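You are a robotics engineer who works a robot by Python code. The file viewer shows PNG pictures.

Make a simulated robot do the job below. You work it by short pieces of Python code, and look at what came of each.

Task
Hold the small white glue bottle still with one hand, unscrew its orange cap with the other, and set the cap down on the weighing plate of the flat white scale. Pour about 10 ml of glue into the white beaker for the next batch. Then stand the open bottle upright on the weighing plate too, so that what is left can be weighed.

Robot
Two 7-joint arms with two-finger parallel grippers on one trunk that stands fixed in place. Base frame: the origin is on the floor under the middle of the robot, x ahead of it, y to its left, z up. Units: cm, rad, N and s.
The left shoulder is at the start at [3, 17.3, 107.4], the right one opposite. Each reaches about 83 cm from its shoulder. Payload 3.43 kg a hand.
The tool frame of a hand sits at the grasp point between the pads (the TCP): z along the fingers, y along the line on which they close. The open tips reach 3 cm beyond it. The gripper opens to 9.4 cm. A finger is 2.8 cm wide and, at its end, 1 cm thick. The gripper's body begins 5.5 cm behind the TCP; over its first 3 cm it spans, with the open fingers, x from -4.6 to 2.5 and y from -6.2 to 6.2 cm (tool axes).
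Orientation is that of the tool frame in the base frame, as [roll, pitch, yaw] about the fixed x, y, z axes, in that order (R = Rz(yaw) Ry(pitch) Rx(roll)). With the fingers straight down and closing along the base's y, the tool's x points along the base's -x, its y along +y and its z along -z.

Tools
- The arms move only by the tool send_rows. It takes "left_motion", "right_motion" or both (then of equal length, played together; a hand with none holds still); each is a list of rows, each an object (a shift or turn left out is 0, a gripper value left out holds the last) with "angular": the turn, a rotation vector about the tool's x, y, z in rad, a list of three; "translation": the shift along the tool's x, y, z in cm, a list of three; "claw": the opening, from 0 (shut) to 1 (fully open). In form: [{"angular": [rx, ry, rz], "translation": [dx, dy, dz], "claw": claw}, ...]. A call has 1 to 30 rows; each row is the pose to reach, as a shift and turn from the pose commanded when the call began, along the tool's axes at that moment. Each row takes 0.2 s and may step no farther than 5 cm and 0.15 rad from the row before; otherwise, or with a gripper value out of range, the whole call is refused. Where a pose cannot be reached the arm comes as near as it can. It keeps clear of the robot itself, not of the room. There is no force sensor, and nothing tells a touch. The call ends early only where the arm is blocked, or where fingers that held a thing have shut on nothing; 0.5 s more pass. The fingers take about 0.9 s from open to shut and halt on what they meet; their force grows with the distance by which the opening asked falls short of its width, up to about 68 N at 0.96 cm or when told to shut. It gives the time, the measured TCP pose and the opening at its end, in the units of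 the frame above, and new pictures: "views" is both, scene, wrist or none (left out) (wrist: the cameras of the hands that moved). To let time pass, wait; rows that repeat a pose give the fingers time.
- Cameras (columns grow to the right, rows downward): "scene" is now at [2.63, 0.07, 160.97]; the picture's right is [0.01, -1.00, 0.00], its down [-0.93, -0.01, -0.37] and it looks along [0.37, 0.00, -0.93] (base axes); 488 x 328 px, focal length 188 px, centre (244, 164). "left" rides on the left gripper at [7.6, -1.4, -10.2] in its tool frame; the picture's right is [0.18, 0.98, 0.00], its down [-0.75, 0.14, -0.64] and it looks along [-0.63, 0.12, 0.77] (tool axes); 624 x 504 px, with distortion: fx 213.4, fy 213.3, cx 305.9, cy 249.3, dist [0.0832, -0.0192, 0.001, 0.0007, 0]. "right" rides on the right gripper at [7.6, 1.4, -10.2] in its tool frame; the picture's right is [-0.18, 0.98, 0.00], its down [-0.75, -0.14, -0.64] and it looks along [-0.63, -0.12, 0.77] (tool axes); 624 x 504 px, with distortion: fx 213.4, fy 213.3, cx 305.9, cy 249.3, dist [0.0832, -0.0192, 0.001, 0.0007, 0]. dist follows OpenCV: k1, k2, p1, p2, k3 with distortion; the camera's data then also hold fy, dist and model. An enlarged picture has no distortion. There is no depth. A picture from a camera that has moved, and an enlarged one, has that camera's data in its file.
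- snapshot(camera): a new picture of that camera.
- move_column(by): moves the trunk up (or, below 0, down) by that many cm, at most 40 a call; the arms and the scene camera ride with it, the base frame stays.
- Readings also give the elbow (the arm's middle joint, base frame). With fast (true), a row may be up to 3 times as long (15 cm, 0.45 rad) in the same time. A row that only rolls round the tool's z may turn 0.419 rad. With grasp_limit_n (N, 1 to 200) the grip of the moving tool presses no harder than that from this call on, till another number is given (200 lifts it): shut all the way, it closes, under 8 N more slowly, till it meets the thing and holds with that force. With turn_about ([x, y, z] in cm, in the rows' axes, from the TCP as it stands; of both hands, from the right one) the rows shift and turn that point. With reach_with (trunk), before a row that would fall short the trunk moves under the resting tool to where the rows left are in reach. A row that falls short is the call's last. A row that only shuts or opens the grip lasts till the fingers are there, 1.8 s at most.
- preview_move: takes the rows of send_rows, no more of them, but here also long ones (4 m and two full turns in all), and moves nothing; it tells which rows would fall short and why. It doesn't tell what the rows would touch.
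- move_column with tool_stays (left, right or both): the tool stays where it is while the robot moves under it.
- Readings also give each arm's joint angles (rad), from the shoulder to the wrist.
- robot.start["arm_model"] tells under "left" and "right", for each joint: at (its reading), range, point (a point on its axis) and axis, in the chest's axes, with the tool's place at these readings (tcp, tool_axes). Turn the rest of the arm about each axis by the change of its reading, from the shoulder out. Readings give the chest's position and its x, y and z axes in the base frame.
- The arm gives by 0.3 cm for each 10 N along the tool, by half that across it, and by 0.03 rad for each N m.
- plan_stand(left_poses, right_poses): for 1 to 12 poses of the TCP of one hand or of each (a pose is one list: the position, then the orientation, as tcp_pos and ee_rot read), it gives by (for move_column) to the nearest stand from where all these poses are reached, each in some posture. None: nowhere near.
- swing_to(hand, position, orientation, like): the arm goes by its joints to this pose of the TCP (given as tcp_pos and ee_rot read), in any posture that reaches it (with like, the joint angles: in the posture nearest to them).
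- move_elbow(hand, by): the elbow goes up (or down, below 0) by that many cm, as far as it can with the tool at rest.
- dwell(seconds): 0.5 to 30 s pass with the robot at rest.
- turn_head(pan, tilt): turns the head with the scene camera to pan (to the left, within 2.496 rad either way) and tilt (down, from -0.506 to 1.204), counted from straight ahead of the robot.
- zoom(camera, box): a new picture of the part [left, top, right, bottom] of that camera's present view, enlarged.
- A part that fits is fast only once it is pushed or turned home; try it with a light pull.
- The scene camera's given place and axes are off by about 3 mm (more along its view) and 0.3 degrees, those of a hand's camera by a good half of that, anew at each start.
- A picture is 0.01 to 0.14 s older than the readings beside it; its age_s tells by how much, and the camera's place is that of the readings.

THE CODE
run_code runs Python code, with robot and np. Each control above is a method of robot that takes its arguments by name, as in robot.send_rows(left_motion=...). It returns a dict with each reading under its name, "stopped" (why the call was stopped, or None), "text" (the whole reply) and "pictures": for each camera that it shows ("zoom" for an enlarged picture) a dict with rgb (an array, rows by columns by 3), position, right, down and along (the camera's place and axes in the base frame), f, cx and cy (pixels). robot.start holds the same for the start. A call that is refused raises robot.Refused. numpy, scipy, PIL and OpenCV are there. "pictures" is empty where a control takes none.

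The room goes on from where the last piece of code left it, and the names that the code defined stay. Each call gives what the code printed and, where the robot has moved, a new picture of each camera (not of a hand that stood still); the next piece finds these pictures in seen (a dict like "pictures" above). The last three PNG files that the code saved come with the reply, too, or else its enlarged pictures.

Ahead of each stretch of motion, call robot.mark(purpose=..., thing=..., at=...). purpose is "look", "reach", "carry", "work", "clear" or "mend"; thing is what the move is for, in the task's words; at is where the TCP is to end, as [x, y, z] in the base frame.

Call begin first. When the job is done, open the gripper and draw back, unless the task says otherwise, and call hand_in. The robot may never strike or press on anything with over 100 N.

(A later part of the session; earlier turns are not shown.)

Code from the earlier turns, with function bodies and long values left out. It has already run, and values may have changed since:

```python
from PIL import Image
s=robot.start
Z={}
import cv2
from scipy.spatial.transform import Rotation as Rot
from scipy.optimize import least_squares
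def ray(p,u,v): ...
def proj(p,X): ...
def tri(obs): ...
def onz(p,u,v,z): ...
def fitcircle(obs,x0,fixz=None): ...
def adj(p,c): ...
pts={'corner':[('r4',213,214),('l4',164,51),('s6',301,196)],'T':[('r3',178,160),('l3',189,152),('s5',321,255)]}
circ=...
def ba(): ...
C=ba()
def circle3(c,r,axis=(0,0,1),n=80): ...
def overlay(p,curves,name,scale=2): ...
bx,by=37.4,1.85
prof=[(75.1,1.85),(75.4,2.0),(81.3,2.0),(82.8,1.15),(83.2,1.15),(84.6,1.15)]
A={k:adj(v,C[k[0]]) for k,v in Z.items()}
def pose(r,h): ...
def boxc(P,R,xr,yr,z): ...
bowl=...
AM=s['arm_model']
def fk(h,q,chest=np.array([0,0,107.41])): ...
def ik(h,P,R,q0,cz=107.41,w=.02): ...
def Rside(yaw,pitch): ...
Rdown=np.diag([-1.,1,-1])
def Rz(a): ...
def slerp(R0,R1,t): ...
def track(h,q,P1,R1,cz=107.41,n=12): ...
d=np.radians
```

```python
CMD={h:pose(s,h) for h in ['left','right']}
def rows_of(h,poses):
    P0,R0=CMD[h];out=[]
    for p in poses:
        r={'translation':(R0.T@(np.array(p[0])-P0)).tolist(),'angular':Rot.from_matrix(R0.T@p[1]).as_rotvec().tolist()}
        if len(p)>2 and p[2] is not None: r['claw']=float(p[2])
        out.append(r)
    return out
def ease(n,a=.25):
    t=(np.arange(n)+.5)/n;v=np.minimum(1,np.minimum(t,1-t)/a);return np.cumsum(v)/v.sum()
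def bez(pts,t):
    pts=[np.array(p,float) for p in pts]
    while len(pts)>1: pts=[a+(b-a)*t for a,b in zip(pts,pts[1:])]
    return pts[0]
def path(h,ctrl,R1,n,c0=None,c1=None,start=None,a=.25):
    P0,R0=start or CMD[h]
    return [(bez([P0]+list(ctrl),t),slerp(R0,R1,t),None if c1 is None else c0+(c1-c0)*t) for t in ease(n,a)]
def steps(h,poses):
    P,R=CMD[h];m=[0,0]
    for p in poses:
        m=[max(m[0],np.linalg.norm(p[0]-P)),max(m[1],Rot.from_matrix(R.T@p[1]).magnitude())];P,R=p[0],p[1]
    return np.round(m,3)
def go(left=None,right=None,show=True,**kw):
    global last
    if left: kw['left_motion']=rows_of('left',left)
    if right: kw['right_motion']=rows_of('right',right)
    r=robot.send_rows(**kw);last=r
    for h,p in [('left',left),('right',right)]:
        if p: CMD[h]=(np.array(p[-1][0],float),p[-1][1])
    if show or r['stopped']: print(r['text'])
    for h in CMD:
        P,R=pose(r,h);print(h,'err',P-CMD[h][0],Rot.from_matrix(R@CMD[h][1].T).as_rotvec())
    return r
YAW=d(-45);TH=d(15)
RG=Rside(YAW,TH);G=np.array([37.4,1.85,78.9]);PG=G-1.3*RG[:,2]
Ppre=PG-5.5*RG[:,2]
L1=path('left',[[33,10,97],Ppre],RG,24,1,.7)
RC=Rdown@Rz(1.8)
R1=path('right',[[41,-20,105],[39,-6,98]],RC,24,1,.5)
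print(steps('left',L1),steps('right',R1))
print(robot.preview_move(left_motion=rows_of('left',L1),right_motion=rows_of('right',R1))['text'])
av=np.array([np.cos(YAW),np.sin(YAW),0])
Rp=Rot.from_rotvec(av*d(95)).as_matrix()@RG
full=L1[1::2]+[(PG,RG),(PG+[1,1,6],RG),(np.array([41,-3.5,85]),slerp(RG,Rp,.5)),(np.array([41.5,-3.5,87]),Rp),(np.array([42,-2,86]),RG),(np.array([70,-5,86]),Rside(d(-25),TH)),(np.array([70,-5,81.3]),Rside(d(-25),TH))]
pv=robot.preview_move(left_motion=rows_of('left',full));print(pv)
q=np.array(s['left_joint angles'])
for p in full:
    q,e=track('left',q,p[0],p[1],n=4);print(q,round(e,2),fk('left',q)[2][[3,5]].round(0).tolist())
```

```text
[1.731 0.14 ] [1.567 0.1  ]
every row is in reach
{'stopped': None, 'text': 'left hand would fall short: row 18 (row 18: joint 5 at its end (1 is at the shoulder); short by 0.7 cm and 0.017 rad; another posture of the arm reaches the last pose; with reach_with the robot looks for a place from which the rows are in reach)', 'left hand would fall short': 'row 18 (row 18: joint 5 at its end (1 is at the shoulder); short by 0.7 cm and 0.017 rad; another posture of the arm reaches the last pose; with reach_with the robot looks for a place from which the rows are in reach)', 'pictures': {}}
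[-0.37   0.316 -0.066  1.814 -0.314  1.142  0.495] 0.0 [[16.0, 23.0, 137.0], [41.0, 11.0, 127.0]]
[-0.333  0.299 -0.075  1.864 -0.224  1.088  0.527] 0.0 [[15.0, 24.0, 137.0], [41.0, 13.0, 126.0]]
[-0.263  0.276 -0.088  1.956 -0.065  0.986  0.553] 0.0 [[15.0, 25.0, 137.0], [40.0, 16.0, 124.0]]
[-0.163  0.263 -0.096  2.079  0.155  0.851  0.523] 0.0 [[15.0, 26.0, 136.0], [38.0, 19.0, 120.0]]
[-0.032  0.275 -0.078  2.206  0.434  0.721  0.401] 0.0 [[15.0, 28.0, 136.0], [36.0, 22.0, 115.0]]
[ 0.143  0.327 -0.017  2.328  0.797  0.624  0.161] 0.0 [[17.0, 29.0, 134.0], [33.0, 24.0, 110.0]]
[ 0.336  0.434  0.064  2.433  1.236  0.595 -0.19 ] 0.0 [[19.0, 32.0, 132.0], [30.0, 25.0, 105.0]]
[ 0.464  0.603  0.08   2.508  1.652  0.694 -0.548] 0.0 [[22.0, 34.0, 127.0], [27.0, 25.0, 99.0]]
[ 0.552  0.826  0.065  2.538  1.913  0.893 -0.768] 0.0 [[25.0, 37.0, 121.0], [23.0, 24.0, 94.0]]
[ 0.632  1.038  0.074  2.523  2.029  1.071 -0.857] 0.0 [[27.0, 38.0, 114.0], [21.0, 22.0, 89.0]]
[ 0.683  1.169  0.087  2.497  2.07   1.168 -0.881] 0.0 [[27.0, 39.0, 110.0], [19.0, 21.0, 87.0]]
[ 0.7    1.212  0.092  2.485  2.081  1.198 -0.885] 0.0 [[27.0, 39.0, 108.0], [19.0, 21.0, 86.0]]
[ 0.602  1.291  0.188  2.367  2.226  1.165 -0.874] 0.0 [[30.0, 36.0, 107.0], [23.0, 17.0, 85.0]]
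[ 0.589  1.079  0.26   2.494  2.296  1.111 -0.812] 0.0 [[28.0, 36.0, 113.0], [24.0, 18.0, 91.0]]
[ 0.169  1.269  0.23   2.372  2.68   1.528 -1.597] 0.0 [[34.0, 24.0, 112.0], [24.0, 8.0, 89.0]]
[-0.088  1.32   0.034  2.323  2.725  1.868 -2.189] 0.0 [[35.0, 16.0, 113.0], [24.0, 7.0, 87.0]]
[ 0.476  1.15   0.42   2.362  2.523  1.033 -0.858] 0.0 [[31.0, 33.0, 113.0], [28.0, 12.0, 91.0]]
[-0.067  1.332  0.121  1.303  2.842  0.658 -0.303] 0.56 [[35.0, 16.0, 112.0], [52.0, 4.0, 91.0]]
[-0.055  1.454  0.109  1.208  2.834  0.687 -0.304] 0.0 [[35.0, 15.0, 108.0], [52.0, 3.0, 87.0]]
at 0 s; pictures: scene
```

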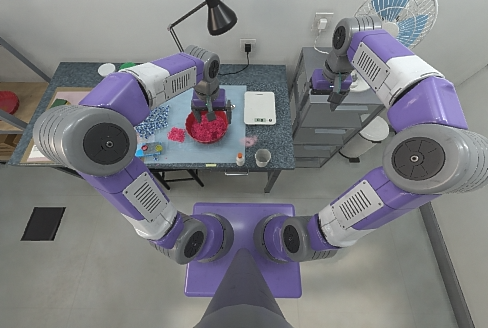

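```python
def trial(yaw,ypour,ysc,Psc):
    RG=Rside(d(yaw),TH);PG=G-1.3*RG[:,2];Ppre=PG-5.5*RG[:,2]
    L1=path('left',[[33,10,97],Ppre],RG,24,1,.7)
    av=np.array([np.cos(d(ypour)),np.sin(d(ypour)),0]);R0=Rside(d(ypour),TH)
    Rp=Rot.from_rotvec(av*d(105)).as_matrix()@R0
    full=L1[1::2]+[(PG,RG),(PG+[1,1,6],RG),(np.array([42,-3.5,85]),slerp(R0,Rp,.5)),(np.array([42,-4.5,88]),Rp),(np.array([43,-2,86]),R0),(np.array(Psc)+[0,0,3],Rside(d(ysc),TH)),(np.array(Psc),Rside(d(ysc),TH)),(np.array(Psc)-7*Rside(d(ysc),TH)[:,2]+[0,0,3],Rside(d(ysc),TH))]
    print(yaw,ypour,ysc,Psc,robot.preview_move(left_motion=rows_of('left',full))['text'])
trial(-50,-55,-30,[70,-5,81.3])
trial(-50,-55,-35,[70,-6,81.3])
trial(-50,-60,-40,[70,-7,81.3])
for x,lean in [(66.8,8),(67.3,10),(68,12)]:
    Rl=Rot.from_rotvec([0,-d(lean),0]).as_matrix()@Rdown
    RC2=RC@Rz(-2.8);RC3=RC@Rz(-5.6)
    Pc=np.array([37.4,1.85,86.4])
    full=R1[3::4]+[(Pc,RC),(Pc,RC2),(Pc,RC3),(Pc+[0,0,5],RC3),(np.array([x,-11.5,84]),Rl),(np.array([x,-11.5,80.4]),Rl)]
    print(x,lean,robot.preview_move(right_motion=rows_of('right',full))['text'])
```

```text
-50 -55 -30 [70, -5, 81.3] every row is in reach
-50 -55 -35 [70, -6, 81.3] every row is in reach
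-50 -60 -40 [70, -7, 81.3] every row is in reach
66.8 8 right hand would fall short: row 7, 8, 9, 10, 11, 12 (row 7: the arm would meet the other arm; short by 0.9 cm and 0.0 rad; another posture of the arm reaches the last pose; with reach_with the robot looks for a place from which the rows are in reach)
67.3 10 right hand would fall short: row 7, 8, 9, 10, 11, 12 (row 7: the arm would meet the other arm; short by 0.9 cm and 0.0 rad; another posture of the arm reaches the last pose; with reach_with the robot looks for a place from which the rows are in reach)
68 12 right hand would fall short: row 7, 8, 9, 10, 11, 12 (row 7: the arm would meet the other arm; short by 0.9 cm and 0.0 rad; another posture of the arm reaches the last pose; with reach_with the robot looks for a place from which the rows are in reach)
at 0 s; pictures: scene
```

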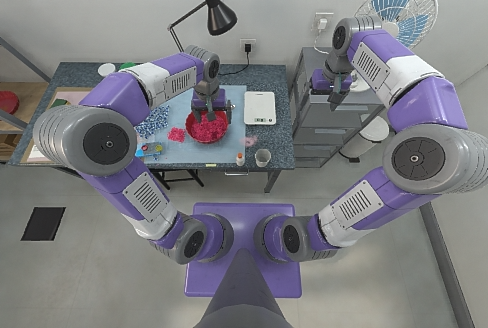

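```python
YAW=d(-50)
RG=Rside(YAW,TH);PG=G-1.3*RG[:,2];Ppre=PG-5.5*RG[:,2]
L1=path('left',[[33,10,97],Ppre],RG,23,1,.7)
R1=path('right',[[41,-22,108],[38,-2.5,95]],RC,23,1,.48)
print(steps('left',L1),steps('right',R1))
for x,lean in [(66.8,8),(67.3,10),(68,12)]:
    Rl=Rot.from_rotvec([0,-d(lean),0]).as_matrix()@Rdown
    Rr=R1[2::4]+[(Pc,RC),(Pc,RC@Rz(-1.4)),(Pc,RC@Rz(-2.8)),(Pc,RC@Rz(-4.2)),(Pc,RC3),(Pc+[0,0,5],RC3),(np.array([x,-11.5,84]),Rl),(np.array([x,-11.5,80.4]),Rl)]
    Ll=L1[2::4]+[(PG,RG,.37)]*8
    print(x,lean,robot.preview_move(left_motion=rows_of('left',Ll),right_motion=rows_of('right',Rr))['text'])
print(robot.preview_move(left_motion=rows_of('left',L1),right_motion=rows_of('right',R1))['text'])
def handpts(h,P,R):
    sg=-1 if h=='left' else 1
    L=[[x,y,z] for x in(-4.6,0,2.5) for y in(-6.2,0,6.2) for z in(-5.5,-10)]+[[0,y,z] for y in(-5,5) for z in (-2,3)]+[[9.5,1.6*sg,-11],[7,1.4*sg,-10]]+[[4*np.cos(a),4*np.sin(a),z] for a in np.arange(0,6.28,.78) for z in (-14,-20)]
    return P+np.array(L)@R.T
from scipy.spatial.distance import cdist
print([round(cdist(handpts('left',*a[:2]),handpts('right',*b[:2])).min(),1) for a,b in zip(L1,R1)])
```

```text
[1.785 0.142] [2.291 0.104]
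66.8 8 every row is in reach
67.3 10 every row is in reach
68 12 every row is in reach
every row is in reach
[np.float64(21.6), np.float64(21.6), np.float64(21.7), np.float64(21.8), np.float64(22.0), np.float64(22.0), np.float64(22.1), np.float64(22.2), np.float64(22.4), np.float64(22.3), np.float64(22.0), np.float64(21.3), np.float64(20.6), np.float64(20.0), np.float64(19.6), np.float64(19.3), np.float64(18.7), np.float64(16.4), np.float64(14.7), np.float64(13.6), np.float64(13.0), np.float64(12.7), np.float64(12.6)]
at 0 s; pictures: scene
```

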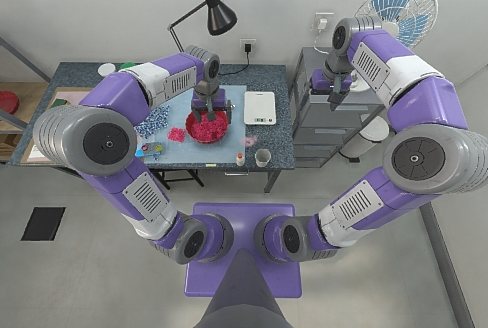

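```python
dm=[]
for P,R,c in L1:
    f=np.array([[x,sg*(c*4.7+t),z] for x in(-1.4,1.4) for sg in(-1,1) for t in(0,1.5) for z in(0,3)])@R.T+P
    dm.append(min(np.hypot(max(0,np.hypot(p[0]-bx,p[1]-by)-1.8),max(0,p[2]-84.7)) for p in f))
print(np.round(dm,1),min(handpts('left',*a[:2])[:,2].min() for a in L1))
assert min(dm)>1.5
robot.mark(purpose='reach',thing='glue bottle',at=PG.round(1).tolist())
r=go(L1,R1)
```

```text
[19.7 19.5 19.2 18.7 18.1 17.1 16.  14.7 13.1 11.7 10.3  9.   7.8  6.5
  5.2  4.1  3.4  2.6  2.6  2.7  2.8  2.9  2.9] 77.6402154538313
clock: 5.1
left_tcp_pos: [33.13, 6.87, 80.62]
left_ee_rot: [3.133, -1.31, -0.867]
left_opening: 6.56
left_joint angles: [0.74, 1.164, 0.117, 2.438, 1.969, 1.065, -0.796]
left_elbow: [26.0, 39.55, 109.38]
right_tcp_pos: [38.11, -2.57, 95.25]
right_ee_rot: [-3.141, 0.003, 1.338]
right_opening: 4.71
right_joint angles: [-0.585, 0.552, -0.169, 2.018, -0.335, 0.759, 2.503]
right_elbow: [19.98, -16.33, 135.24]
left joints allow a turn about the tool's z of: [2.618, -5.061]
right joints allow a turn about the tool's z of: [1.745, -6.109]
trunk travel left (down, up): [-19.1, 21.9]
chest position: [0.1, -0.1, 107.41]
chest axes: [[1.0, 0.0, 0.0], [0.0, 1.0, 0.0001], [0.0, -0.0001, 1.0]]
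head pan, tilt: [0.012, 1.194]
left err [-0.048 -0.012 -0.04 ] [-0.002  0.001 -0.003]
right err [ 0.11 -0.07  0.25] [-0.003  0.001 -0.004]
at 5 s; pictures: scene, right, left
```

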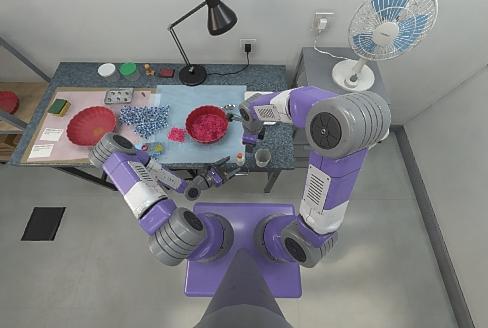

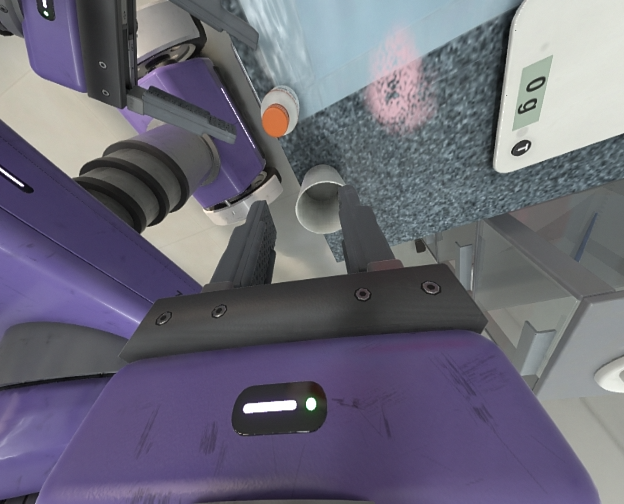

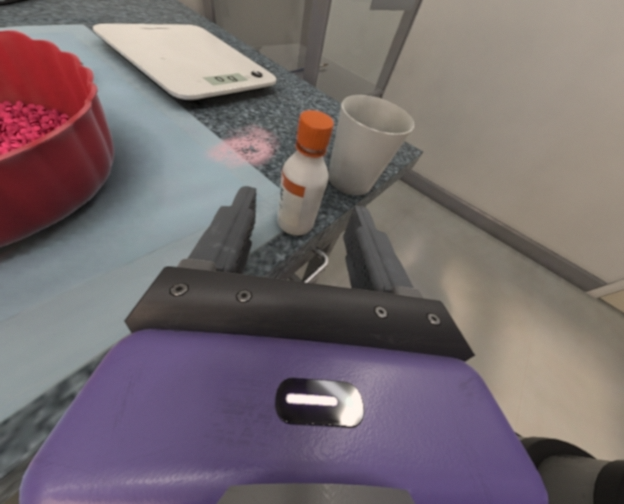

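```python
def zm(key,cam,box):
    Z[key]=robot.zoom(camera=cam,box=box)['pictures']['zoom'];A[key]=adj(Z[key],C[cam[0]]);return A[key]
zm('l6','left',[230,100,400,245]);zm('r6','right',[230,70,334,154]);zm('l7','left',[305,85,435,205])
prof=[(75.1,1.6),(75.4,1.8),(80.8,1.8),(82.8,1.0),(83.2,1.1),(84.65,1.1)]
for k in ['l6','r6']:
    overlay(A[k],[circle3([bx,by,z],r) for z,r in prof],k+'.png')
overlay(A['l7'],[circle3([38.07,-8.68,82.645],3.583),circle3([38.07,-8.68,75.1],2.6)],'l7.png')
```

```text
at 5 s; pictures: l6.png, r6.png, l7.png
```

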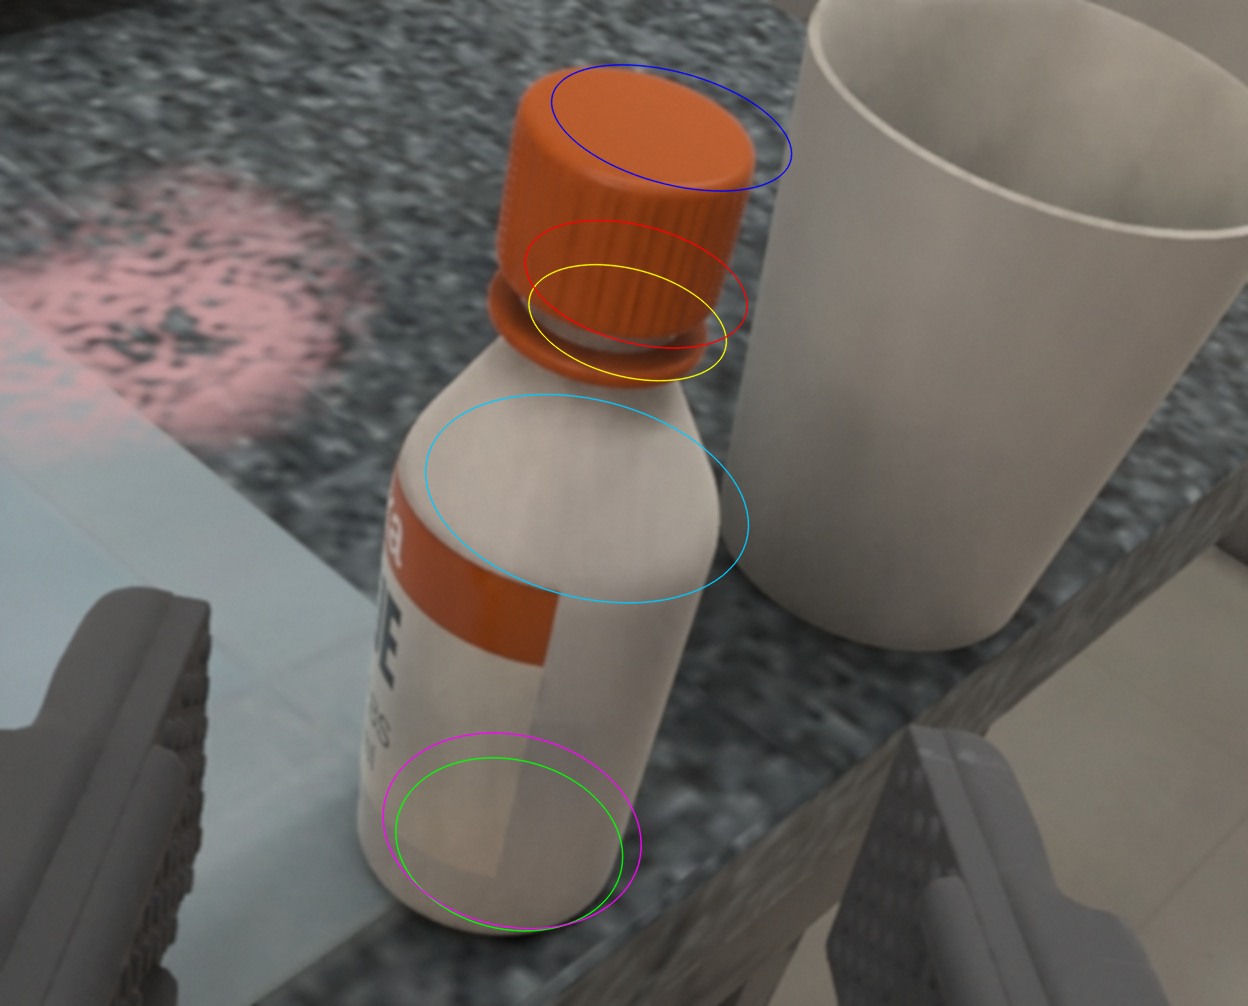

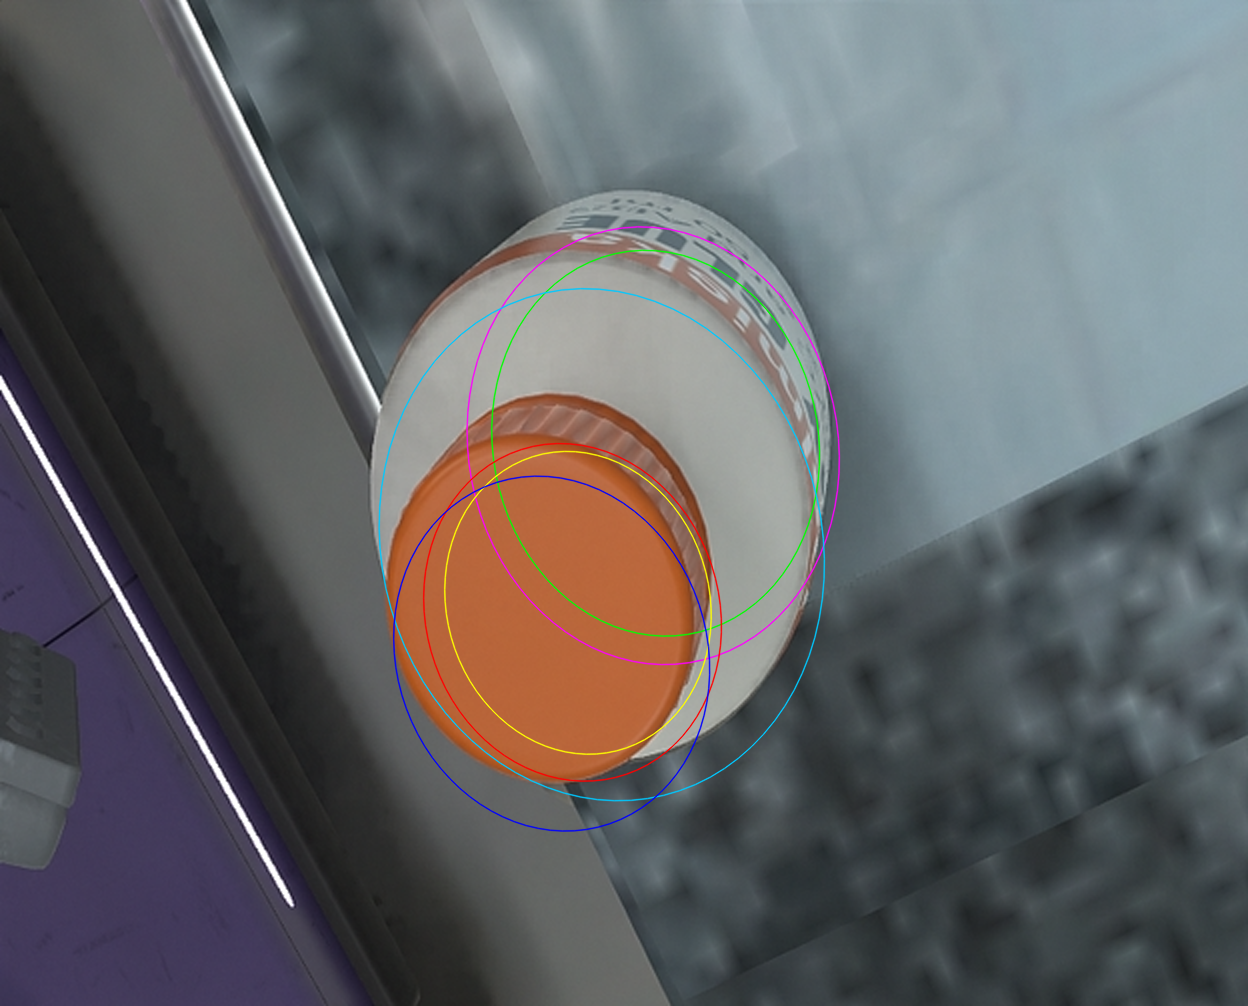

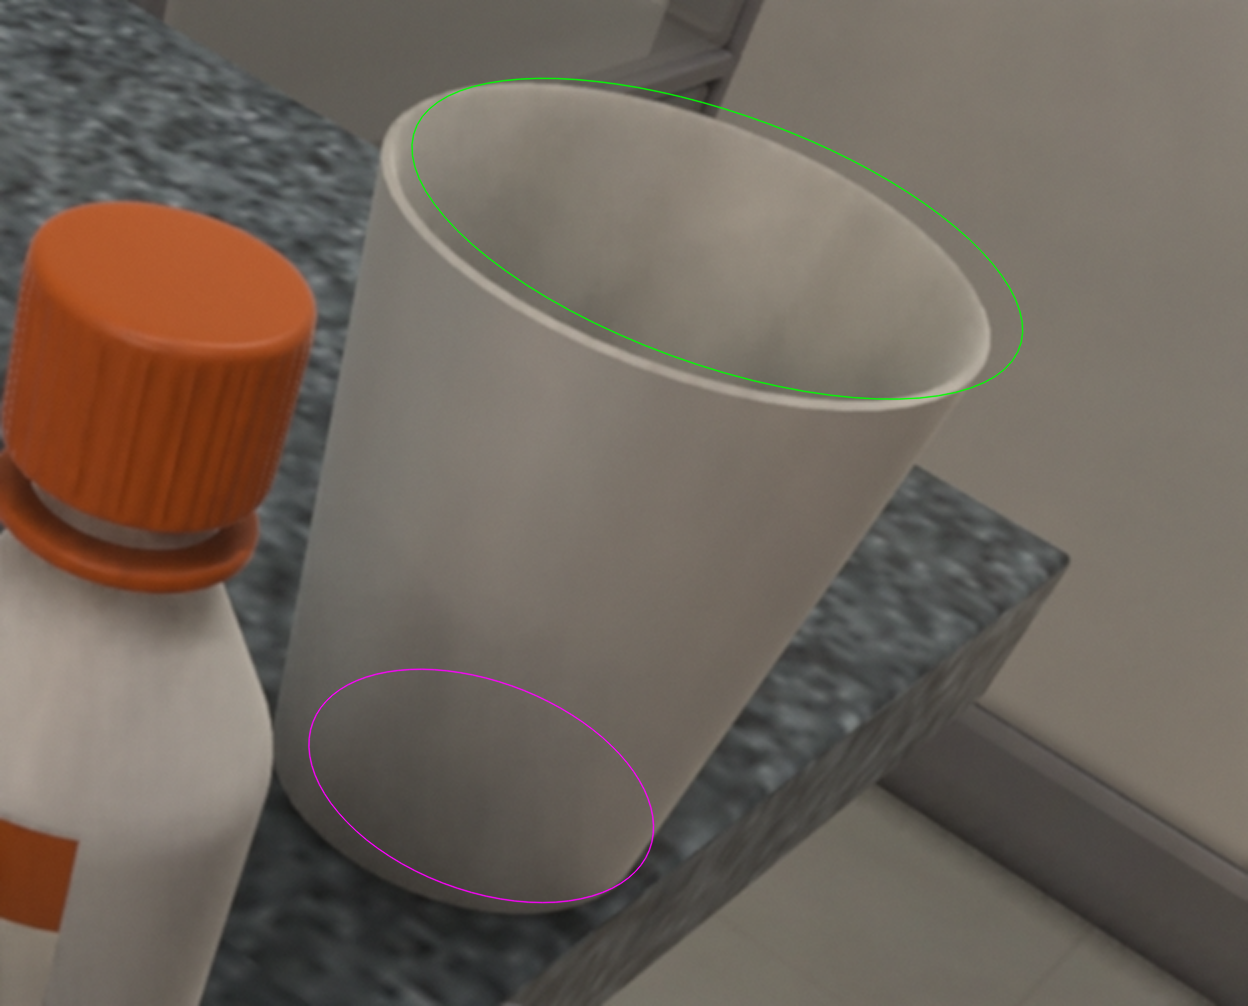

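```python
H=lambda L:[((u+.5)/2-.5,(v+.5)/2-.5) for u,v in L]
circ['cap']+= [('l6',H([(520,105),(590,66),(690,88),(753,155),(690,190),(590,170)])),('r6',H([(530,434),(388,580),(555,780),(693,620),(440,470),(650,735),(640,485),(430,715)]))]
circ['rim']+= [('l7',H([(380,160),(520,83),(750,130),(930,235),(990,335),(850,411),(600,355),(450,265)]))]
pts['corner'].append(('l7',534.5,278.5))
stn={k:(k[0]+('1' if k in('l6','l7','r6') else '0')) for k in Z}
def ba2():
    ST=sorted(set(stn.values()));n0=18+6*len(ST)
    def cam(x,k):
        C={'s':x[:6],'l':x[6:12],'r':x[12:18]};j=18+6*ST.index(stn[k])
        return adj(Z[k],C[k[0]]+x[j:j+6])
    def res(x):
        r=list(x[:6]/np.array([.3,.3,.5,.005,.005,.005]))+list(x[6:18]/np.array([.2,.2,.3,.003,.003,.003]*2))+list(x[18:n0]/np.array([.07,.07,.07,.002,.002,.002]*len(ST)))
        i=n0
        for n,o in pts.items():
            X=x[i:i+3];i+=3
            for k,u,v in o:
                oo,dd=ray(cam(x,k),u,v);r+=list(np.cross(X-oo,dd)/.05)
        for n,o in circ.items():
            q=x[i:i+4];i+=4
            for k,P in o:
                p=cam(x,k)
                for u,v in P:
                    X=onz(p,u,v,q[2]);r.append((np.hypot(X[0]-q[0],X[1]-q[1])-q[3])/.05)
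        return np.array(r)
    x0=np.r_[np.zeros(n0),np.concatenate([tri([(Z[k],u,v) for k,u,v in o])[0] for o in pts.values()]),[38,-8.5,82.5,3.6],[37.3,2,84.5,1.1]]
    f=least_squares(res,x0);cov=np.linalg.inv(f.jac.T@f.jac)
    print(f.cost,ST);print(f.x[:n0].reshape(-1,6));print(f.x[n0:]);print(np.sqrt(np.diag(cov))[n0:])
    for k in stn: A[k]=cam(f.x,k)
    return {'s':f.x[:6],'l':f.x[6:12],'r':f.x[12:18]},f.x[n0:]
C,X=ba2()
bx,by,zc,rc=X[-4:];BK=X[-8:-4]
prof=[(75.0,1.55),(75.3,1.78),(80.8,1.78),(82.7,1.1),(83.2,1.1),(zc,rc)]
for k in ['l6','r6']:
    overlay(A[k],[circle3([bx,by,z],r) for z,r in prof]+[boxc(*pose(last,'left'),(-1.4,1.4),(-3.28,3.28),3)],k+'.png')
```

```text
16.92256401028672 ['l0', 'l1', 'r0', 'r1', 's0']
[[ 0.121  0.013 -0.069  0.003  0.001  0.004]
 [ 0.151 -0.101 -0.091 -0.002  0.001  0.001]
 [ 0.082  0.069  0.221 -0.001  0.002 -0.   ]
 [ 0.017 -0.007 -0.01   0.001  0.     0.   ]
 [ 0.002 -0.006  0.005 -0.002  0.     0.   ]
 [ 0.007  0.     0.015 -0.     0.001 -0.   ]
 [ 0.003  0.008 -0.002 -0.     0.     0.   ]
 [ 0.007  0.001 -0.001  0.     0.     0.001]]
[ 35.125 -24.864  74.689  61.314 -13.544  76.902  38.173  -8.534  82.399
   3.602  37.482   2.023  84.553   1.062]
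[0.098 0.116 0.159 0.145 0.097 0.215 0.079 0.068 0.127 0.015 0.078 0.064
 0.125 0.011]
at 5 s; pictures: l6.png, r6.png
```

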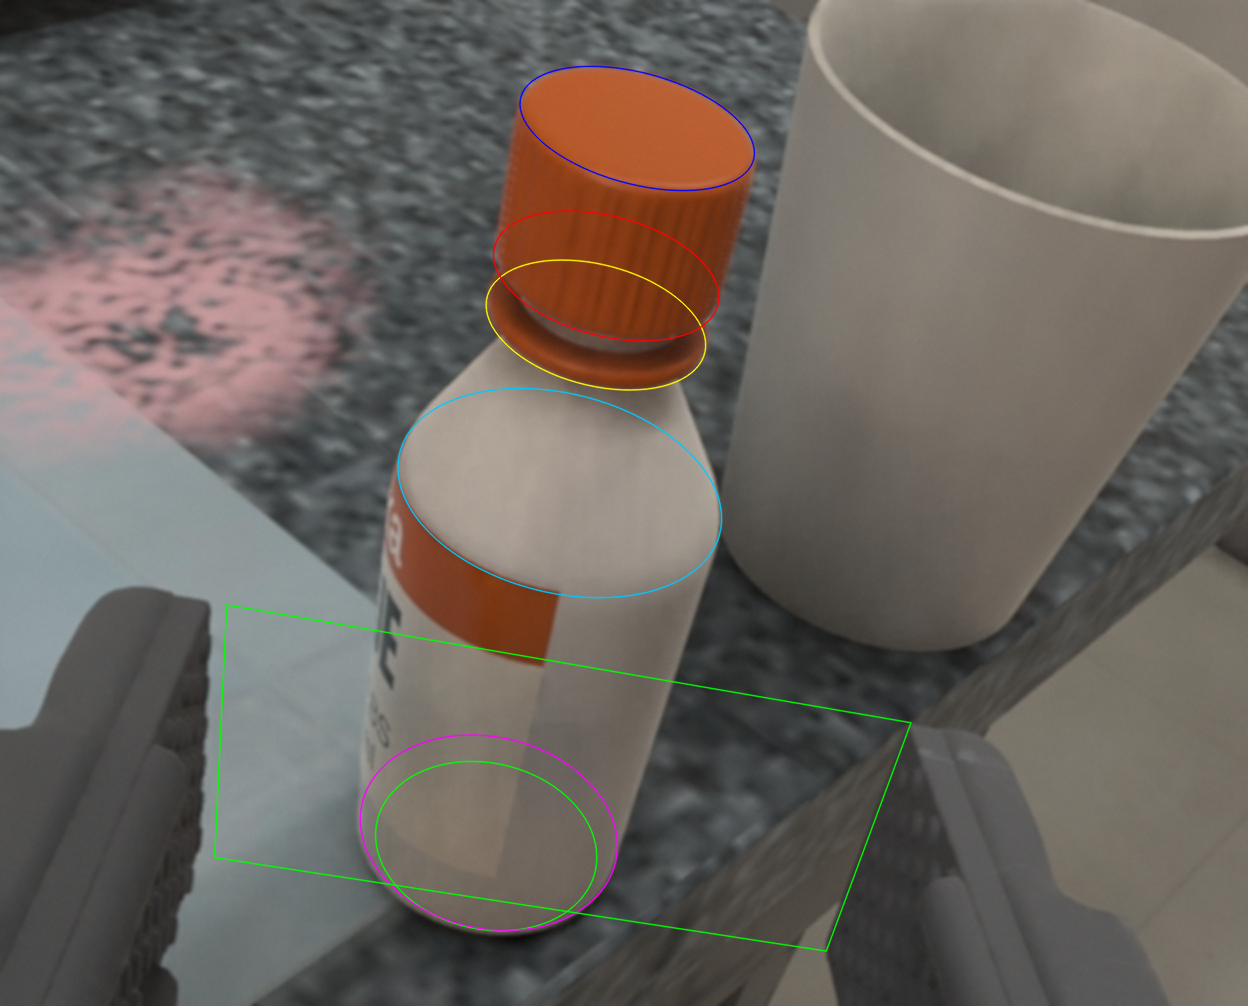

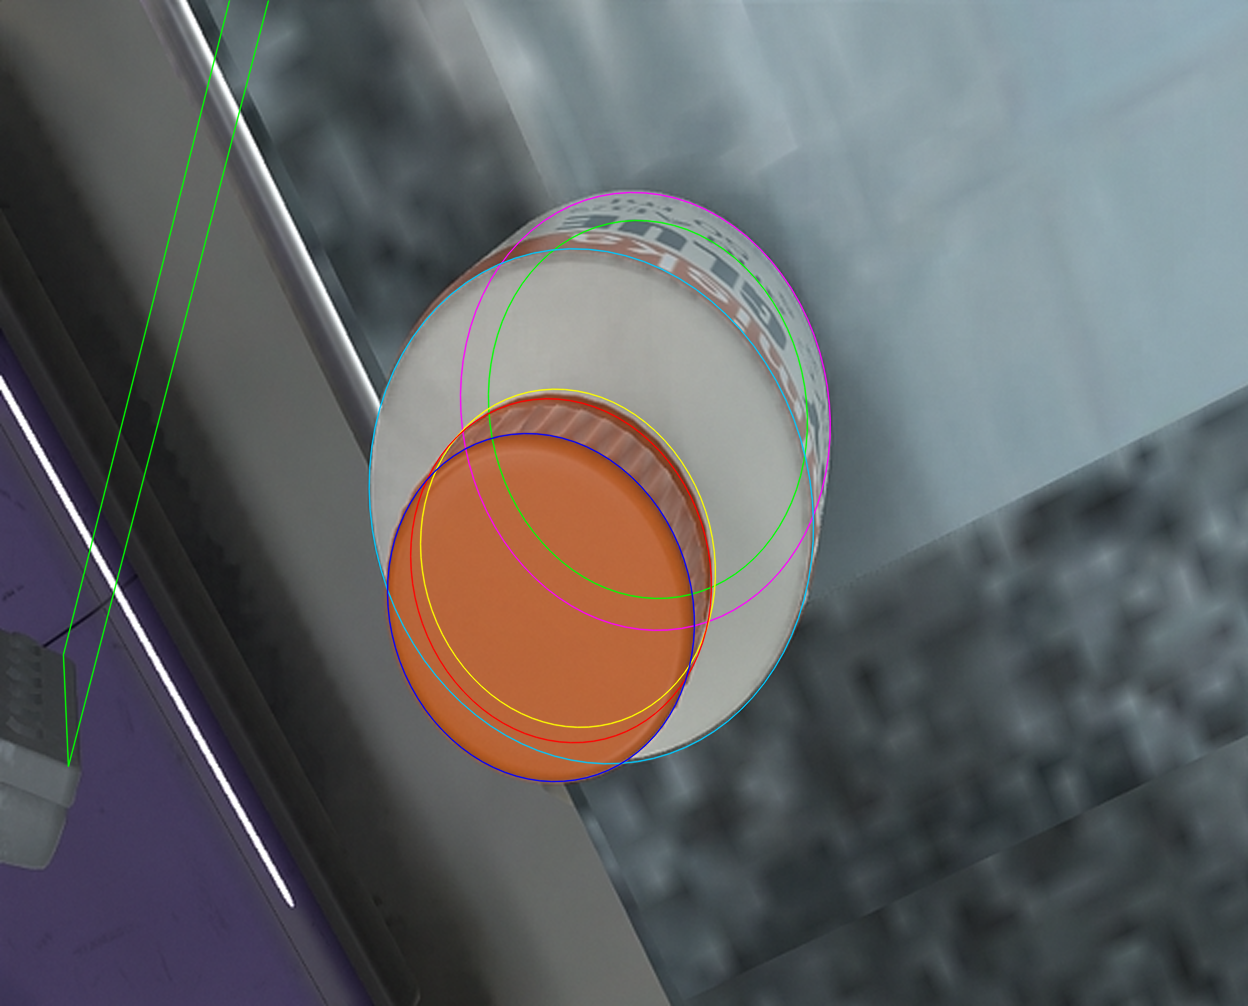

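```python
G=np.array([37.45,2.0,78.85]);PG=G-1.3*RG[:,2]
RC=Rdown@Rz(1.95)
L2=path('left',[PG],RG,7)
R2=path('right',[[37.45,2,93],[37.45,2.0,88.8]],RC,7,.48,.42)
print(steps('left',L2),steps('right',R2))
pv=robot.preview_move(left_motion=rows_of('left',L2),right_motion=rows_of('right',R2))['text'];print(pv)
assert pv.startswith('every')
robot.mark(purpose='reach',thing='glue bottle',at=PG.round(1).tolist())
r=go(L2+[(PG,RG,0)],R2+[R2[-1]],grasp_limit_n=40)
```

```text
[1.028 0.   ] [1.558 0.028]
every row is in reach
clock: 8.8
left_tcp_pos: [36.56, 2.82, 79.2]
left_ee_rot: [3.133, -1.31, -0.867]
left_opening: 3.55
left_joint angles: [0.634, 1.258, 0.197, 2.332, 2.119, 1.045, -0.808]
left_elbow: [28.79, 36.75, 107.49]
right_tcp_pos: [37.52, 2.12, 88.93]
right_ee_rot: [3.139, -0.002, 1.192]
right_opening: 4.1
right_joint angles: [-0.674, 0.757, -0.211, 1.995, -0.29, 0.59, 2.714]
right_elbow: [22.89, -10.32, 132.34]
left joints allow a turn about the tool's z of: [2.793, -5.061]
right joints allow a turn about the tool's z of: [1.396, -6.283]
trunk travel left (down, up): [-19.1, 21.9]
chest position: [0.1, -0.09, 107.41]
chest axes: [[1.0, 0.0, 0.0], [0.0, 1.0, 0.0], [0.0, 0.0, 1.0]]
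head pan, tilt: [0.012, 1.194]
left err [-0.083 -0.142  0.014] [-0.002  0.001 -0.003]
right err [0.07 0.12 0.13] [ 0.001 -0.003  0.   ]
at 9 s; pictures: scene, right, left
```

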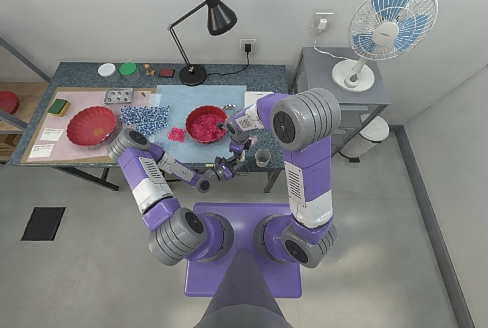

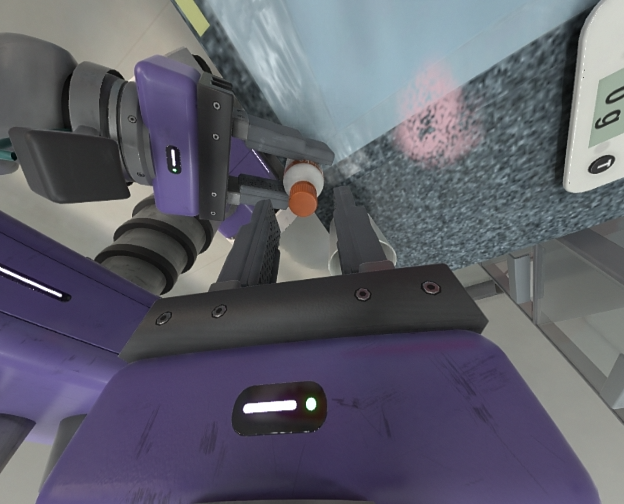

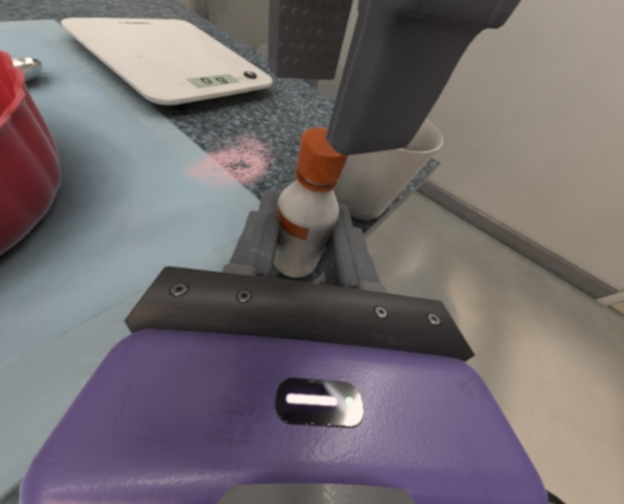

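```python
zm('l8','left',[220,50,440,230]);zm('r8','right',[250,155,354,239])
prof=[(80.8,1.78),(82.7,1.1),(83.2,1.1),(zc,rc)]
Pr,Rr_=pose(last,'right')
for k in ['l8','r8']:
    overlay(A[k],[circle3([bx,by,z],r) for z,r in prof]+[boxc(Pr,Rr_,(-1.4,1.4),(-2.05,2.05),3)],k+'.png')
```

```text
at 9 s; pictures: l8.png, r8.png
```

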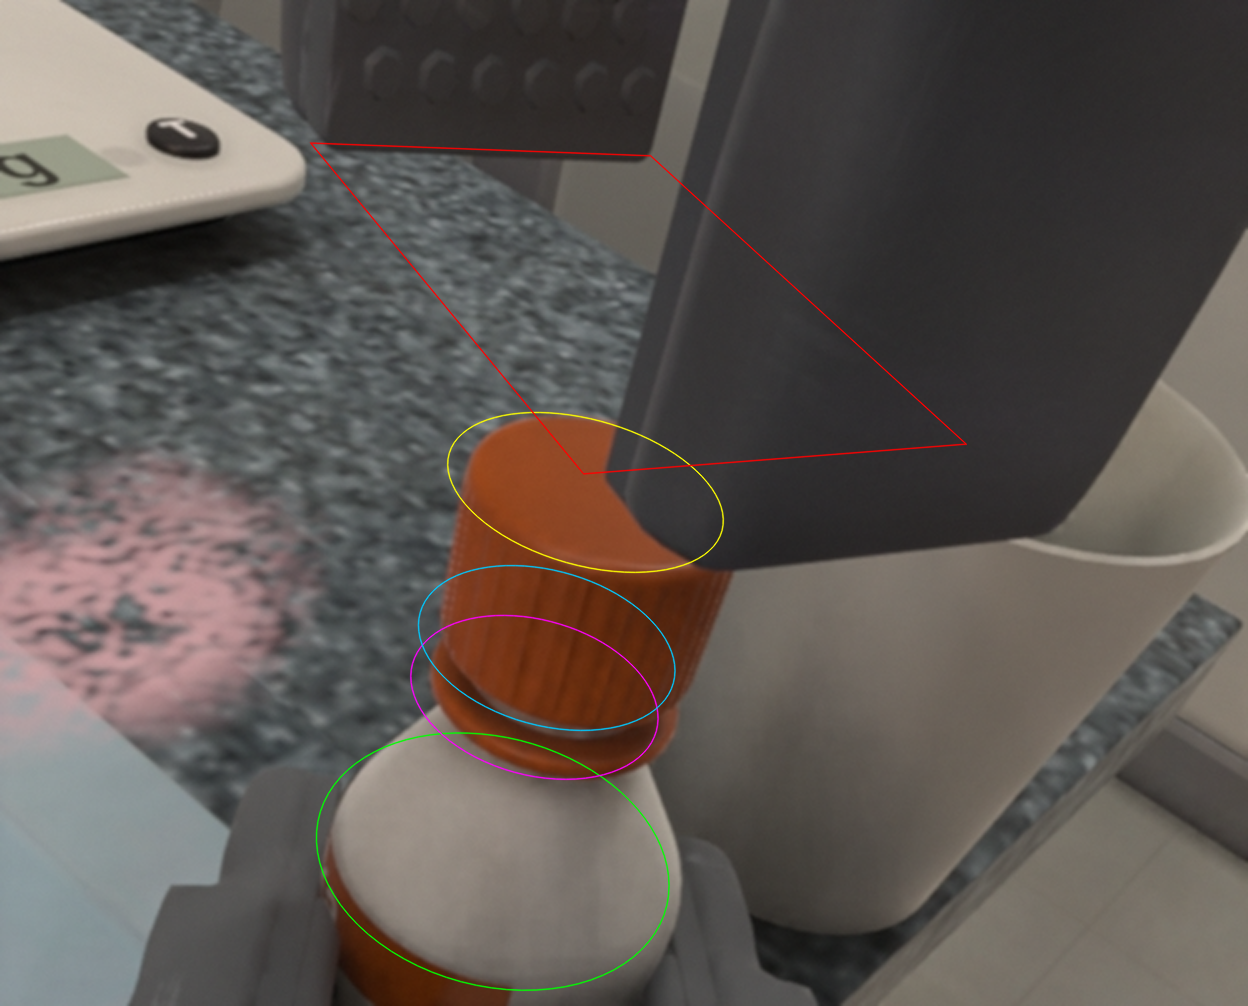

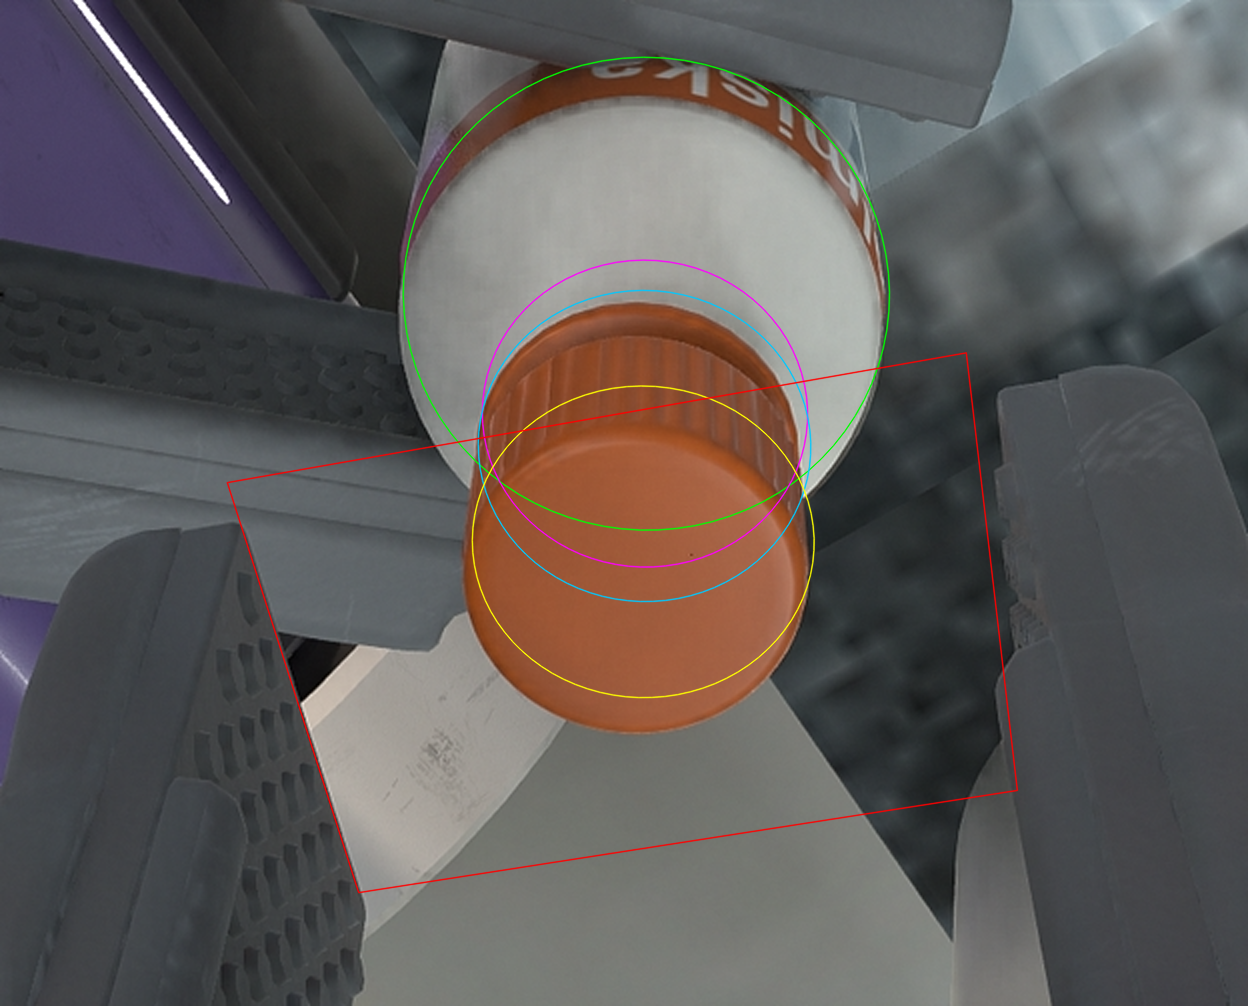

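```python
print(fitcircle([(A['r8'],H([(463,570),(636,734),(808,575),(636,422),(510,685),(765,682)]))],[37,2,84,1.1],fixz=84.53))
print(fitcircle([(A['r8'],H([(463,570),(636,734),(808,575),(636,422),(510,685),(765,682)])),(A['l8'],H([(468,465),(555,414),(650,572),(540,545)]))],[37,2,84,1.1]))
PC=np.array([37.34,1.82,86.3])
robot.mark(purpose='reach',thing='orange cap',at=PC.tolist())
R3=path('right',[PC],RC,4,.42,.38)
r=go(None,R3+[(PC,RC,.38),(PC,RC,0)],grasp_limit_n=45)
zm('l9','left',[230,80,420,250]);zm('r9','right',[250,165,354,249]);
```

```text
(array([37.299,  1.824, 83.283,  1.086]), np.float64(0.0020401062299455486))
(array([37.326,  1.86 , 84.572,  1.089]), np.float64(0.04730537709494431))
clock: 10.8
left_tcp_pos: [36.51, 2.9, 79.09]
left_ee_rot: [3.121, -1.305, -0.852]
left_opening: 3.53
left_joint angles: [0.632, 1.258, 0.201, 2.33, 2.124, 1.042, -0.805]
left_elbow: [28.79, 36.75, 107.49]
right_tcp_pos: [37.5, 1.98, 86.33]
right_ee_rot: [-3.136, 0.002, 1.19]
right_opening: 2.03
right_joint angles: [-0.658, 0.822, -0.218, 1.997, -0.288, 0.529, 2.709]
right_elbow: [23.99, -9.99, 131.04]
right joints allow a turn about the tool's z of: [1.396, -6.283]
trunk travel left (down, up): [-19.1, 21.9]
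chest position: [0.1, -0.09, 107.41]
chest axes: [[1.0, 0.0, 0.0], [0.0, 1.0, 0.0], [0.0, 0.0, 1.0]]
head pan, tilt: [0.012, 1.194]
left err [-0.133 -0.062 -0.096] [-0.     0.007  0.001]
right err [0.16 0.16 0.03] [ 0.     0.006 -0.002]
at 11 s; pictures: scene, right, 046_zoom.png, 047_zoom.png
```

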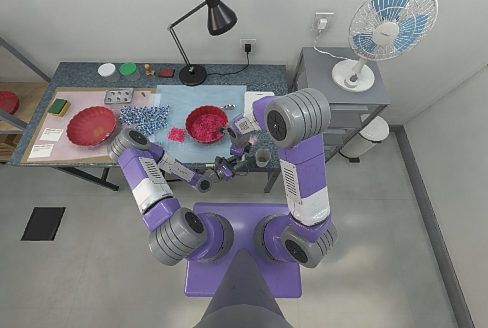

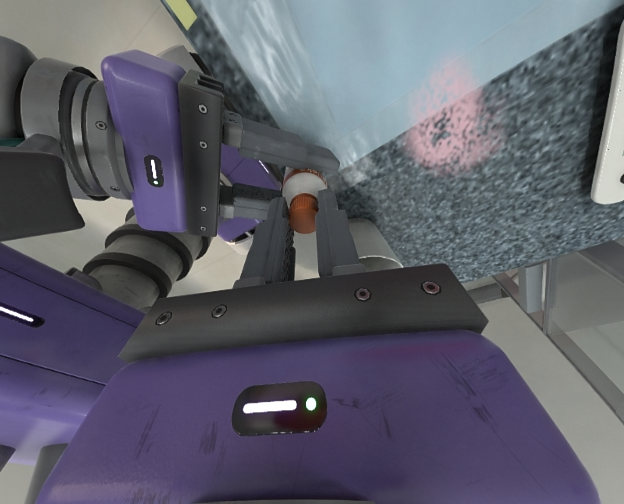

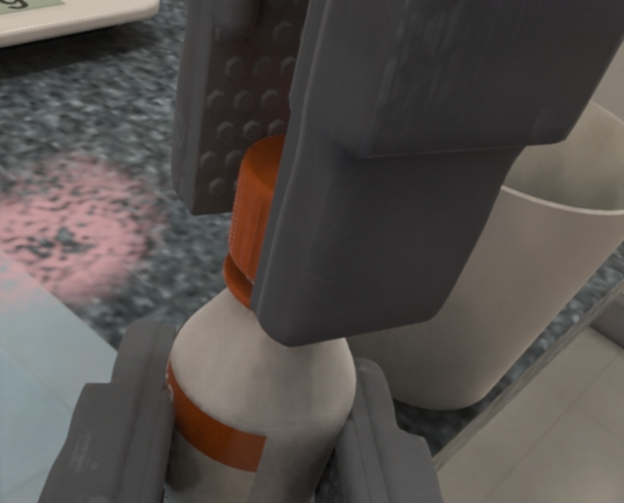

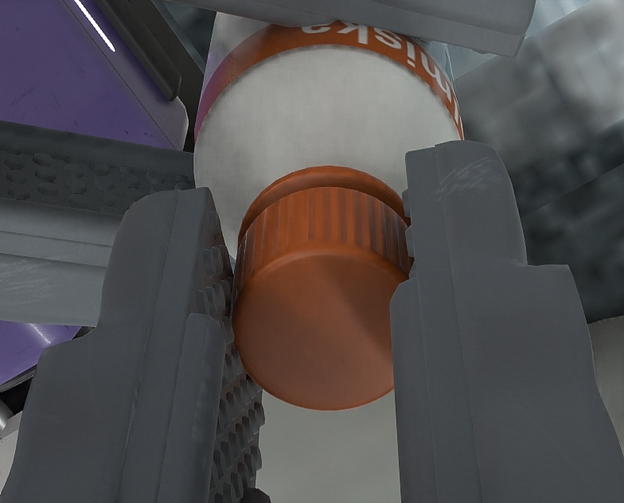

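```python
Pr,Rr_=pose(last,'right')
f,_=fitcircle([(A['r9'],[(232,325),(320,410),(320,252),(255,382),(380,390),(262,270),(385,272)])],[37,2,84,1.1],fixz=84.53)
ct=Rr_.T@(np.array([f[0],f[1],84.53])-Pr);print(f,ct)
print([Rr_.T@(onz(A['r9'],u,v,Pr[2]-3)-Pr) for u,v in [(207,187),(405,152)]])
ecc=np.array([np.clip(ct[0],-.15,.15),0,0])
AX=PC+RC@ecc
def screw(a,rise):
    R=RC@Rz(-a);return (AX-R@ecc+[0,0,rise],R)
PITCH=.3/(2*np.pi)
print(robot.preview_move(right_motion=rows_of('right',[screw(a,a*PITCH) for a in np.linspace(.3,6.2,20)]))['text'])
robot.mark(purpose='work',thing='orange cap',at=PC.tolist())
r=go(None,[screw(a,a*PITCH) for a in [.06,.18,.32,.46,.6,.74,.88,1.0]])
zm('l10','left',[230,80,420,250]);zm('r10','right',[250,165,354,249]);
```

```text
[37.41   1.779 84.     1.007] [-0.216  0.001  1.8  ]
[array([ 1.144, -1.055,  3.004]), array([1.159, 1.165, 2.991])]
right hand would fall short: row 11, 12, 13, 14, 15 (row 11: the arm would meet the other arm; short by 0.0 cm and 1.292 rad; another posture of the arm reaches the last pose; with reach_with the robot looks for a place from which the rows are in reach)
clock: 12.8
left_tcp_pos: [36.47, 2.8, 79.1]
left_ee_rot: [3.138, -1.308, -0.871]
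left_opening: 3.53
left_joint angles: [0.634, 1.26, 0.197, 2.33, 2.119, 1.045, -0.81]
left_elbow: [29.15, 36.83, 107.39]
right_tcp_pos: [37.41, 2.0, 86.43]
right_ee_rot: [3.136, -0.004, 2.196]
right_opening: 2.03
right_joint angles: [-0.489, 0.799, -0.01, 2.011, -0.572, 0.569, 1.948]
right_elbow: [25.33, -12.87, 130.11]
right joints allow a turn about the tool's z of: [2.443, -5.411]
trunk travel left (down, up): [-19.1, 21.9]
chest position: [0.1, -0.11, 107.41]
chest axes: [[1.0, 0.0, 0.0], [0.0, 1.0, 0.0002], [0.0, -0.0002, 1.0]]
head pan, tilt: [0.012, 1.194]
left err [-0.173 -0.162 -0.086] [ 0.     0.001 -0.002]
right err [0.213 0.197 0.082] [ 0.007 -0.002  0.004]
at 13 s; pictures: scene, right, 051_zoom.png, 052_zoom.png
```

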